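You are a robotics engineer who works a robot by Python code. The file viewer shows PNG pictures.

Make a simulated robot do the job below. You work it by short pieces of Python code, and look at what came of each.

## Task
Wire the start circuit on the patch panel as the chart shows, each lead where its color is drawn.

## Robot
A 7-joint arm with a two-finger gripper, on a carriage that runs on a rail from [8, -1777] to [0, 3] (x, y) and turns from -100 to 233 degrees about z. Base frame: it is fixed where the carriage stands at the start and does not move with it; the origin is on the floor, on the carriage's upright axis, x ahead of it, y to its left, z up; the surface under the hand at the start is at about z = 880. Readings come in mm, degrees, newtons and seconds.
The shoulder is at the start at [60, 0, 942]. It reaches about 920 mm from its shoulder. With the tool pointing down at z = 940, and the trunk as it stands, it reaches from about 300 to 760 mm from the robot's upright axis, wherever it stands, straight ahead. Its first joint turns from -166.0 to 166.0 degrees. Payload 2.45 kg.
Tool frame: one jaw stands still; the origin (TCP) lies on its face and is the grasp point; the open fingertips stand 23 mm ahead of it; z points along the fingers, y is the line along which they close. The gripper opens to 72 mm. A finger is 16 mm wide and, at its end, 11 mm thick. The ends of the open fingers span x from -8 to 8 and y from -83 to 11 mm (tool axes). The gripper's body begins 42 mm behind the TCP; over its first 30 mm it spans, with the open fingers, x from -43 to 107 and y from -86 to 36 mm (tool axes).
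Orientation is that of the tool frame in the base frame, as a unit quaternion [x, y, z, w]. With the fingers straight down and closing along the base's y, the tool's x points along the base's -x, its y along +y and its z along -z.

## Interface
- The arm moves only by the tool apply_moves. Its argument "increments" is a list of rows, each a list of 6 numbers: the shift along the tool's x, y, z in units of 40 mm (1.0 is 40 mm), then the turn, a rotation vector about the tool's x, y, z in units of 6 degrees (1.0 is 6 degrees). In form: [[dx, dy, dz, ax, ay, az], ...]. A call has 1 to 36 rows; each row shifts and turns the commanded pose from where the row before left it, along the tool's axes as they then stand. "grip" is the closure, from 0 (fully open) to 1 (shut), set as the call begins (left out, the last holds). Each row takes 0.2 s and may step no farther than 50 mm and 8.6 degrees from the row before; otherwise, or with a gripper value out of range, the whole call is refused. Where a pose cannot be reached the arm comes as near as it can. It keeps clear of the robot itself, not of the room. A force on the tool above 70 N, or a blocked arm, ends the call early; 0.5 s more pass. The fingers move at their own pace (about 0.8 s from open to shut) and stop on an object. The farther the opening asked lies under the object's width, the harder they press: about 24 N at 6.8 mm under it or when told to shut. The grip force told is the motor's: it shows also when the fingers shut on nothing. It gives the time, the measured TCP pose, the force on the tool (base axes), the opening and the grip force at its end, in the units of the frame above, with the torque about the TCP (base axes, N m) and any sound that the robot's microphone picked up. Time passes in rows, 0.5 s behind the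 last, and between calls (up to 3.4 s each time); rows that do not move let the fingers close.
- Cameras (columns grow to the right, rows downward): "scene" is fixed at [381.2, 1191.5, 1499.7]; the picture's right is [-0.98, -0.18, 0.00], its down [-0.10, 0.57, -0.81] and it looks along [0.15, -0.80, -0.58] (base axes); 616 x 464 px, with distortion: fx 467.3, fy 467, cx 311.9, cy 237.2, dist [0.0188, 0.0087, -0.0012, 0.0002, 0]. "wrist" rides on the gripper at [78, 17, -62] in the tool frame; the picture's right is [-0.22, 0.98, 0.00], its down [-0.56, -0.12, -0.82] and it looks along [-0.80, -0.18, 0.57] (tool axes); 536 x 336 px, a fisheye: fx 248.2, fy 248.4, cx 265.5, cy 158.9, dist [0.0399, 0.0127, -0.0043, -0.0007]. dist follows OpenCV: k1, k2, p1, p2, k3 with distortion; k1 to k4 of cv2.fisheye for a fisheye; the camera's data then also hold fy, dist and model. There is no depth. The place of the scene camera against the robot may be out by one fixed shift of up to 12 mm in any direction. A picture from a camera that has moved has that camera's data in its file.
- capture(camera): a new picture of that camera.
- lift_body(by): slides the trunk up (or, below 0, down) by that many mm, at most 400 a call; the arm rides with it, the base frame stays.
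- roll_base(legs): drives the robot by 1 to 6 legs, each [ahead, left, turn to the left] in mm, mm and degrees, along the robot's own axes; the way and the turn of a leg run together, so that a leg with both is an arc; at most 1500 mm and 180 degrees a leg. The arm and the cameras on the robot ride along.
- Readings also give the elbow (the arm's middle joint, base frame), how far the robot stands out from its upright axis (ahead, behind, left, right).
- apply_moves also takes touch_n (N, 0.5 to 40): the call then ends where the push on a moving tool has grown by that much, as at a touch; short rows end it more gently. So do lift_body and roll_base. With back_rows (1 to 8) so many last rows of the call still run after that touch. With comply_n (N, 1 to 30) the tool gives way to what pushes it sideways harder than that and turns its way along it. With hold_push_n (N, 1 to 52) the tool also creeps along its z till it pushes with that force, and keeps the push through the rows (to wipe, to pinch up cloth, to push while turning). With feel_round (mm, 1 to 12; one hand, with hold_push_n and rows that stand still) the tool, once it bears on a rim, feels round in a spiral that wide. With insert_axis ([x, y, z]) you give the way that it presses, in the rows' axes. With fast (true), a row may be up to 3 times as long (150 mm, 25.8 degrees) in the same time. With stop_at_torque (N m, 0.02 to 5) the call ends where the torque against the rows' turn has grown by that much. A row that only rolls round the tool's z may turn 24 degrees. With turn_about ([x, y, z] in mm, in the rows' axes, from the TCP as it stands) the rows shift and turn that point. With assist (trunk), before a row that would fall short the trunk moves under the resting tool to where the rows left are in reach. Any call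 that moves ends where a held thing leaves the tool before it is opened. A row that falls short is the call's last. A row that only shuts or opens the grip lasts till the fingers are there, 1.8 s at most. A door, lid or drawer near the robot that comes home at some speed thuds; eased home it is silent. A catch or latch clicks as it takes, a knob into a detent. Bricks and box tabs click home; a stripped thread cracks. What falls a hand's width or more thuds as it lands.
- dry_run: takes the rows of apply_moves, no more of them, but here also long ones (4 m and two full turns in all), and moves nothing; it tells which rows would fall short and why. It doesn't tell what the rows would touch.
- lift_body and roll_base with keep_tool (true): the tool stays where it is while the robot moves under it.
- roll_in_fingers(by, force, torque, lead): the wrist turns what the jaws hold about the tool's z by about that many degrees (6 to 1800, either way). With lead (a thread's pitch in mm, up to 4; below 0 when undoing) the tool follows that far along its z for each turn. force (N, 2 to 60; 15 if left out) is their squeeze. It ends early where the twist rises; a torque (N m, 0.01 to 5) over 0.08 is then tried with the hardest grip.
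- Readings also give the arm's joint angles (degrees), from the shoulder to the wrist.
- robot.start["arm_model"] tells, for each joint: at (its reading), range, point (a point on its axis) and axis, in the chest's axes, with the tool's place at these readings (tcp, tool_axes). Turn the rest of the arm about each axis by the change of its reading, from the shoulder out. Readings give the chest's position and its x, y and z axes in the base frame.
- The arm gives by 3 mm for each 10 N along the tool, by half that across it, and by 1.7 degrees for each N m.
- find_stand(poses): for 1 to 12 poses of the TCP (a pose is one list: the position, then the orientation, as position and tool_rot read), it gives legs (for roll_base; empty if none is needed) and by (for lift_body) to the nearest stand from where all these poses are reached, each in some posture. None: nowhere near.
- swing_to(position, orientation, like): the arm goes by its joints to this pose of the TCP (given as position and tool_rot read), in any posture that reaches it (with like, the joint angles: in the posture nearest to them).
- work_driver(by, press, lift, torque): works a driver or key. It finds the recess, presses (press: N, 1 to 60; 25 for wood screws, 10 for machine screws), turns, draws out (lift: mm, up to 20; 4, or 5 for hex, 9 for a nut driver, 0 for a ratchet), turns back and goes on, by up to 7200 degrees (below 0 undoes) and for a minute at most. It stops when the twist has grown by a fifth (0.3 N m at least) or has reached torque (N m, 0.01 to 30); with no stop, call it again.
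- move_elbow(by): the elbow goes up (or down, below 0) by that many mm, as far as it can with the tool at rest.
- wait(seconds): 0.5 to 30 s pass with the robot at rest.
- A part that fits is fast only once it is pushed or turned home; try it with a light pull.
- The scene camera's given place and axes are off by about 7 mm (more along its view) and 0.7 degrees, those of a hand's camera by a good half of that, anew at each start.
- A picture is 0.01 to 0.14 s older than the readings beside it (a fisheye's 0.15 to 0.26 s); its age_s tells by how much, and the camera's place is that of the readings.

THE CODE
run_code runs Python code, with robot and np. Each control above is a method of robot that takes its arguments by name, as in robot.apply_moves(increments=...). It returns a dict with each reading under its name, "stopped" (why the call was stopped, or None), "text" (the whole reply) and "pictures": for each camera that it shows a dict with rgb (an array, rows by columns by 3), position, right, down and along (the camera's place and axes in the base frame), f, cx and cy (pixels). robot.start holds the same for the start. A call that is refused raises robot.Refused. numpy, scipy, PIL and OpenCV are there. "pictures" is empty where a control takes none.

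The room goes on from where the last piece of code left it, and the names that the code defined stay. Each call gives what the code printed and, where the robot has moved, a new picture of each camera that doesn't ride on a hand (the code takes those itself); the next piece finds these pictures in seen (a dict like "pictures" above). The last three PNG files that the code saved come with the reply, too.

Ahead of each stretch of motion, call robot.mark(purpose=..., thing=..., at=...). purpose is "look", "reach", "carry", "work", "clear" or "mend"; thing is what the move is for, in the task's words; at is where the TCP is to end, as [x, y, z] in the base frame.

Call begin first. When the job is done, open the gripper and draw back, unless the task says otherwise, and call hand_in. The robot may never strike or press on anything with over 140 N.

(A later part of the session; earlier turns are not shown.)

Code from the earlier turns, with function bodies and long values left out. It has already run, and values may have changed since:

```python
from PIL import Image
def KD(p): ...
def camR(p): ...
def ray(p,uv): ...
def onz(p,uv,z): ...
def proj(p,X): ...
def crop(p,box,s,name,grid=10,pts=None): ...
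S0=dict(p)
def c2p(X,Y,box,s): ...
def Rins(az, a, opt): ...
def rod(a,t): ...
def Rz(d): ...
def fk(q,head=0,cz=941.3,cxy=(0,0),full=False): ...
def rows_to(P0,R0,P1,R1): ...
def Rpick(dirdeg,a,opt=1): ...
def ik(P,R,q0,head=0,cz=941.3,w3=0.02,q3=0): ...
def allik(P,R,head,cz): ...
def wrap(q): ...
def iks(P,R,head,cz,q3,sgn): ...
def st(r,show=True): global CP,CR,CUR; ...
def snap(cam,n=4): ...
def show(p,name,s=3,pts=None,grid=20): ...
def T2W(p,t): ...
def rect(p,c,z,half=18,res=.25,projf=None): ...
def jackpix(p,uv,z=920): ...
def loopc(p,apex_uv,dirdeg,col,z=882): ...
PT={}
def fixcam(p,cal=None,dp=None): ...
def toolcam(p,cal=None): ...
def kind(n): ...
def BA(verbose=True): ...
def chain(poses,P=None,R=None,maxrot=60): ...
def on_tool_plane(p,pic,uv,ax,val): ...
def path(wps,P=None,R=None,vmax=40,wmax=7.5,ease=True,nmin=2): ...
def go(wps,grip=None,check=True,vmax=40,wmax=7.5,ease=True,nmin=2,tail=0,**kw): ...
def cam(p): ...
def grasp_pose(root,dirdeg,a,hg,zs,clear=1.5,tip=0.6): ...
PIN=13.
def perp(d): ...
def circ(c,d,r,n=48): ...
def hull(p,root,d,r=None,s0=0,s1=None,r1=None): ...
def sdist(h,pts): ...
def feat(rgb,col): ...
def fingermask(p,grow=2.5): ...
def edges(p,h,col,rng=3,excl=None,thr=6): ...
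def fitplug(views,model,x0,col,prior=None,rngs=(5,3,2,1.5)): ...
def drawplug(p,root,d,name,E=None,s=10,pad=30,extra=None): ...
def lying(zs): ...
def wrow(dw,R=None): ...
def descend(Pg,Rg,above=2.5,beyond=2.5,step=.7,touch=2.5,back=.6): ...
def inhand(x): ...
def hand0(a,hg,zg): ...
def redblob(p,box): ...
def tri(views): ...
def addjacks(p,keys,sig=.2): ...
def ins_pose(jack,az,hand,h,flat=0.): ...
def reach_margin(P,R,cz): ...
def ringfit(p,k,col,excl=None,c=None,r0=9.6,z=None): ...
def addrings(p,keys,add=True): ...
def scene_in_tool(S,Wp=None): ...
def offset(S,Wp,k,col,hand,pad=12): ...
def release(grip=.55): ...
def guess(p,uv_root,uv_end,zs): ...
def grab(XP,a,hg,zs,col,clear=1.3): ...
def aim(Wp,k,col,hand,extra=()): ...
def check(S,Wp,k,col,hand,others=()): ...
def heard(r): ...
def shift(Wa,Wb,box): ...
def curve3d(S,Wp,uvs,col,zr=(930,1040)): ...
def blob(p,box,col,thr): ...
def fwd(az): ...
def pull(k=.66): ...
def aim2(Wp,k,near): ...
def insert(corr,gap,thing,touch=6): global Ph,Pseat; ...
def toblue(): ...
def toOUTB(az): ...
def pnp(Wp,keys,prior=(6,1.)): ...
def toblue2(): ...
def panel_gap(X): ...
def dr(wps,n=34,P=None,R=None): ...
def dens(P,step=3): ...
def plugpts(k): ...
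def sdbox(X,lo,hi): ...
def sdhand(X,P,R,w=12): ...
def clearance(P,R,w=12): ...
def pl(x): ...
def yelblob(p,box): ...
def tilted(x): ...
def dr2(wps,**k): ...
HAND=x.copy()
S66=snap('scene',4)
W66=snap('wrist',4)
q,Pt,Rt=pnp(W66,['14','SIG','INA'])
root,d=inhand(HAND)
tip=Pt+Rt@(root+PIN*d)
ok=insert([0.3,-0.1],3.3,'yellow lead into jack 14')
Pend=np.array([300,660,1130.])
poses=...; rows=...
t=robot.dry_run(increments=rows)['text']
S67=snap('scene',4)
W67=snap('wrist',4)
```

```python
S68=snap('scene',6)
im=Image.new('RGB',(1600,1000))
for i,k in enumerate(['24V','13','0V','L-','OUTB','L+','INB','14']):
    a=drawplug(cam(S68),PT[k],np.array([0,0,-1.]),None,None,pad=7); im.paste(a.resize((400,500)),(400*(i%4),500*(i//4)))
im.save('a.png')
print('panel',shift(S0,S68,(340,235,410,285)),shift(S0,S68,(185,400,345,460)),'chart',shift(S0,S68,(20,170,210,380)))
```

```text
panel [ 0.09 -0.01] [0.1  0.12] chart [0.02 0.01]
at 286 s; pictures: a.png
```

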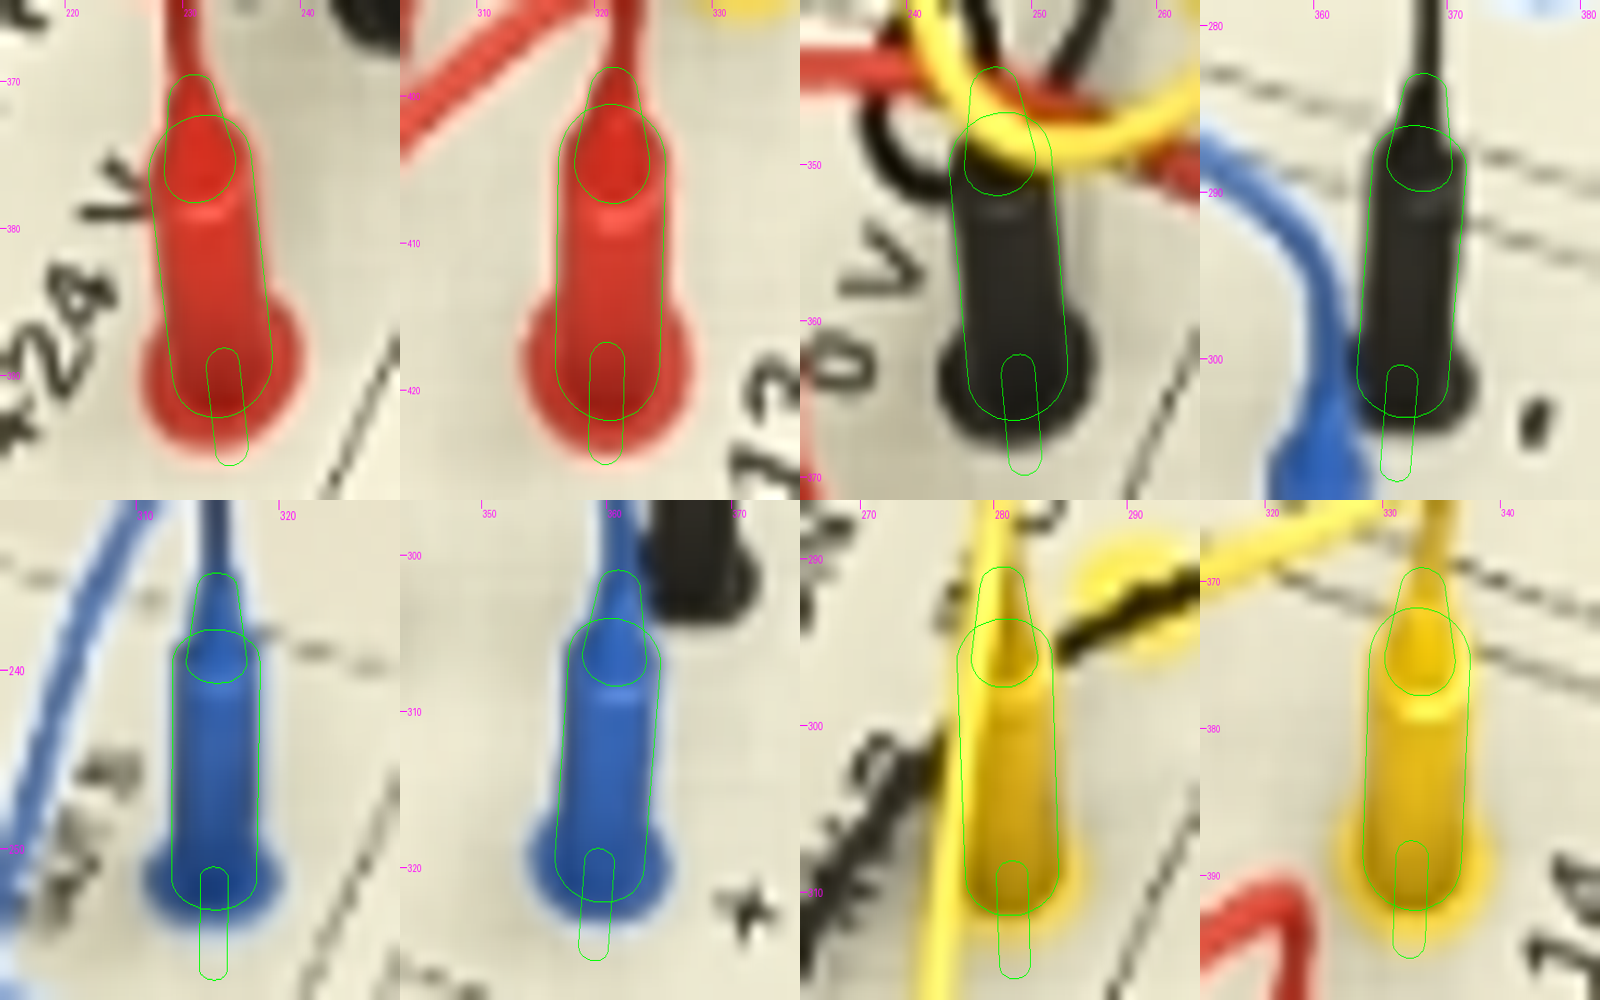

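Request:
hand_in()

```text
Handed in.
```

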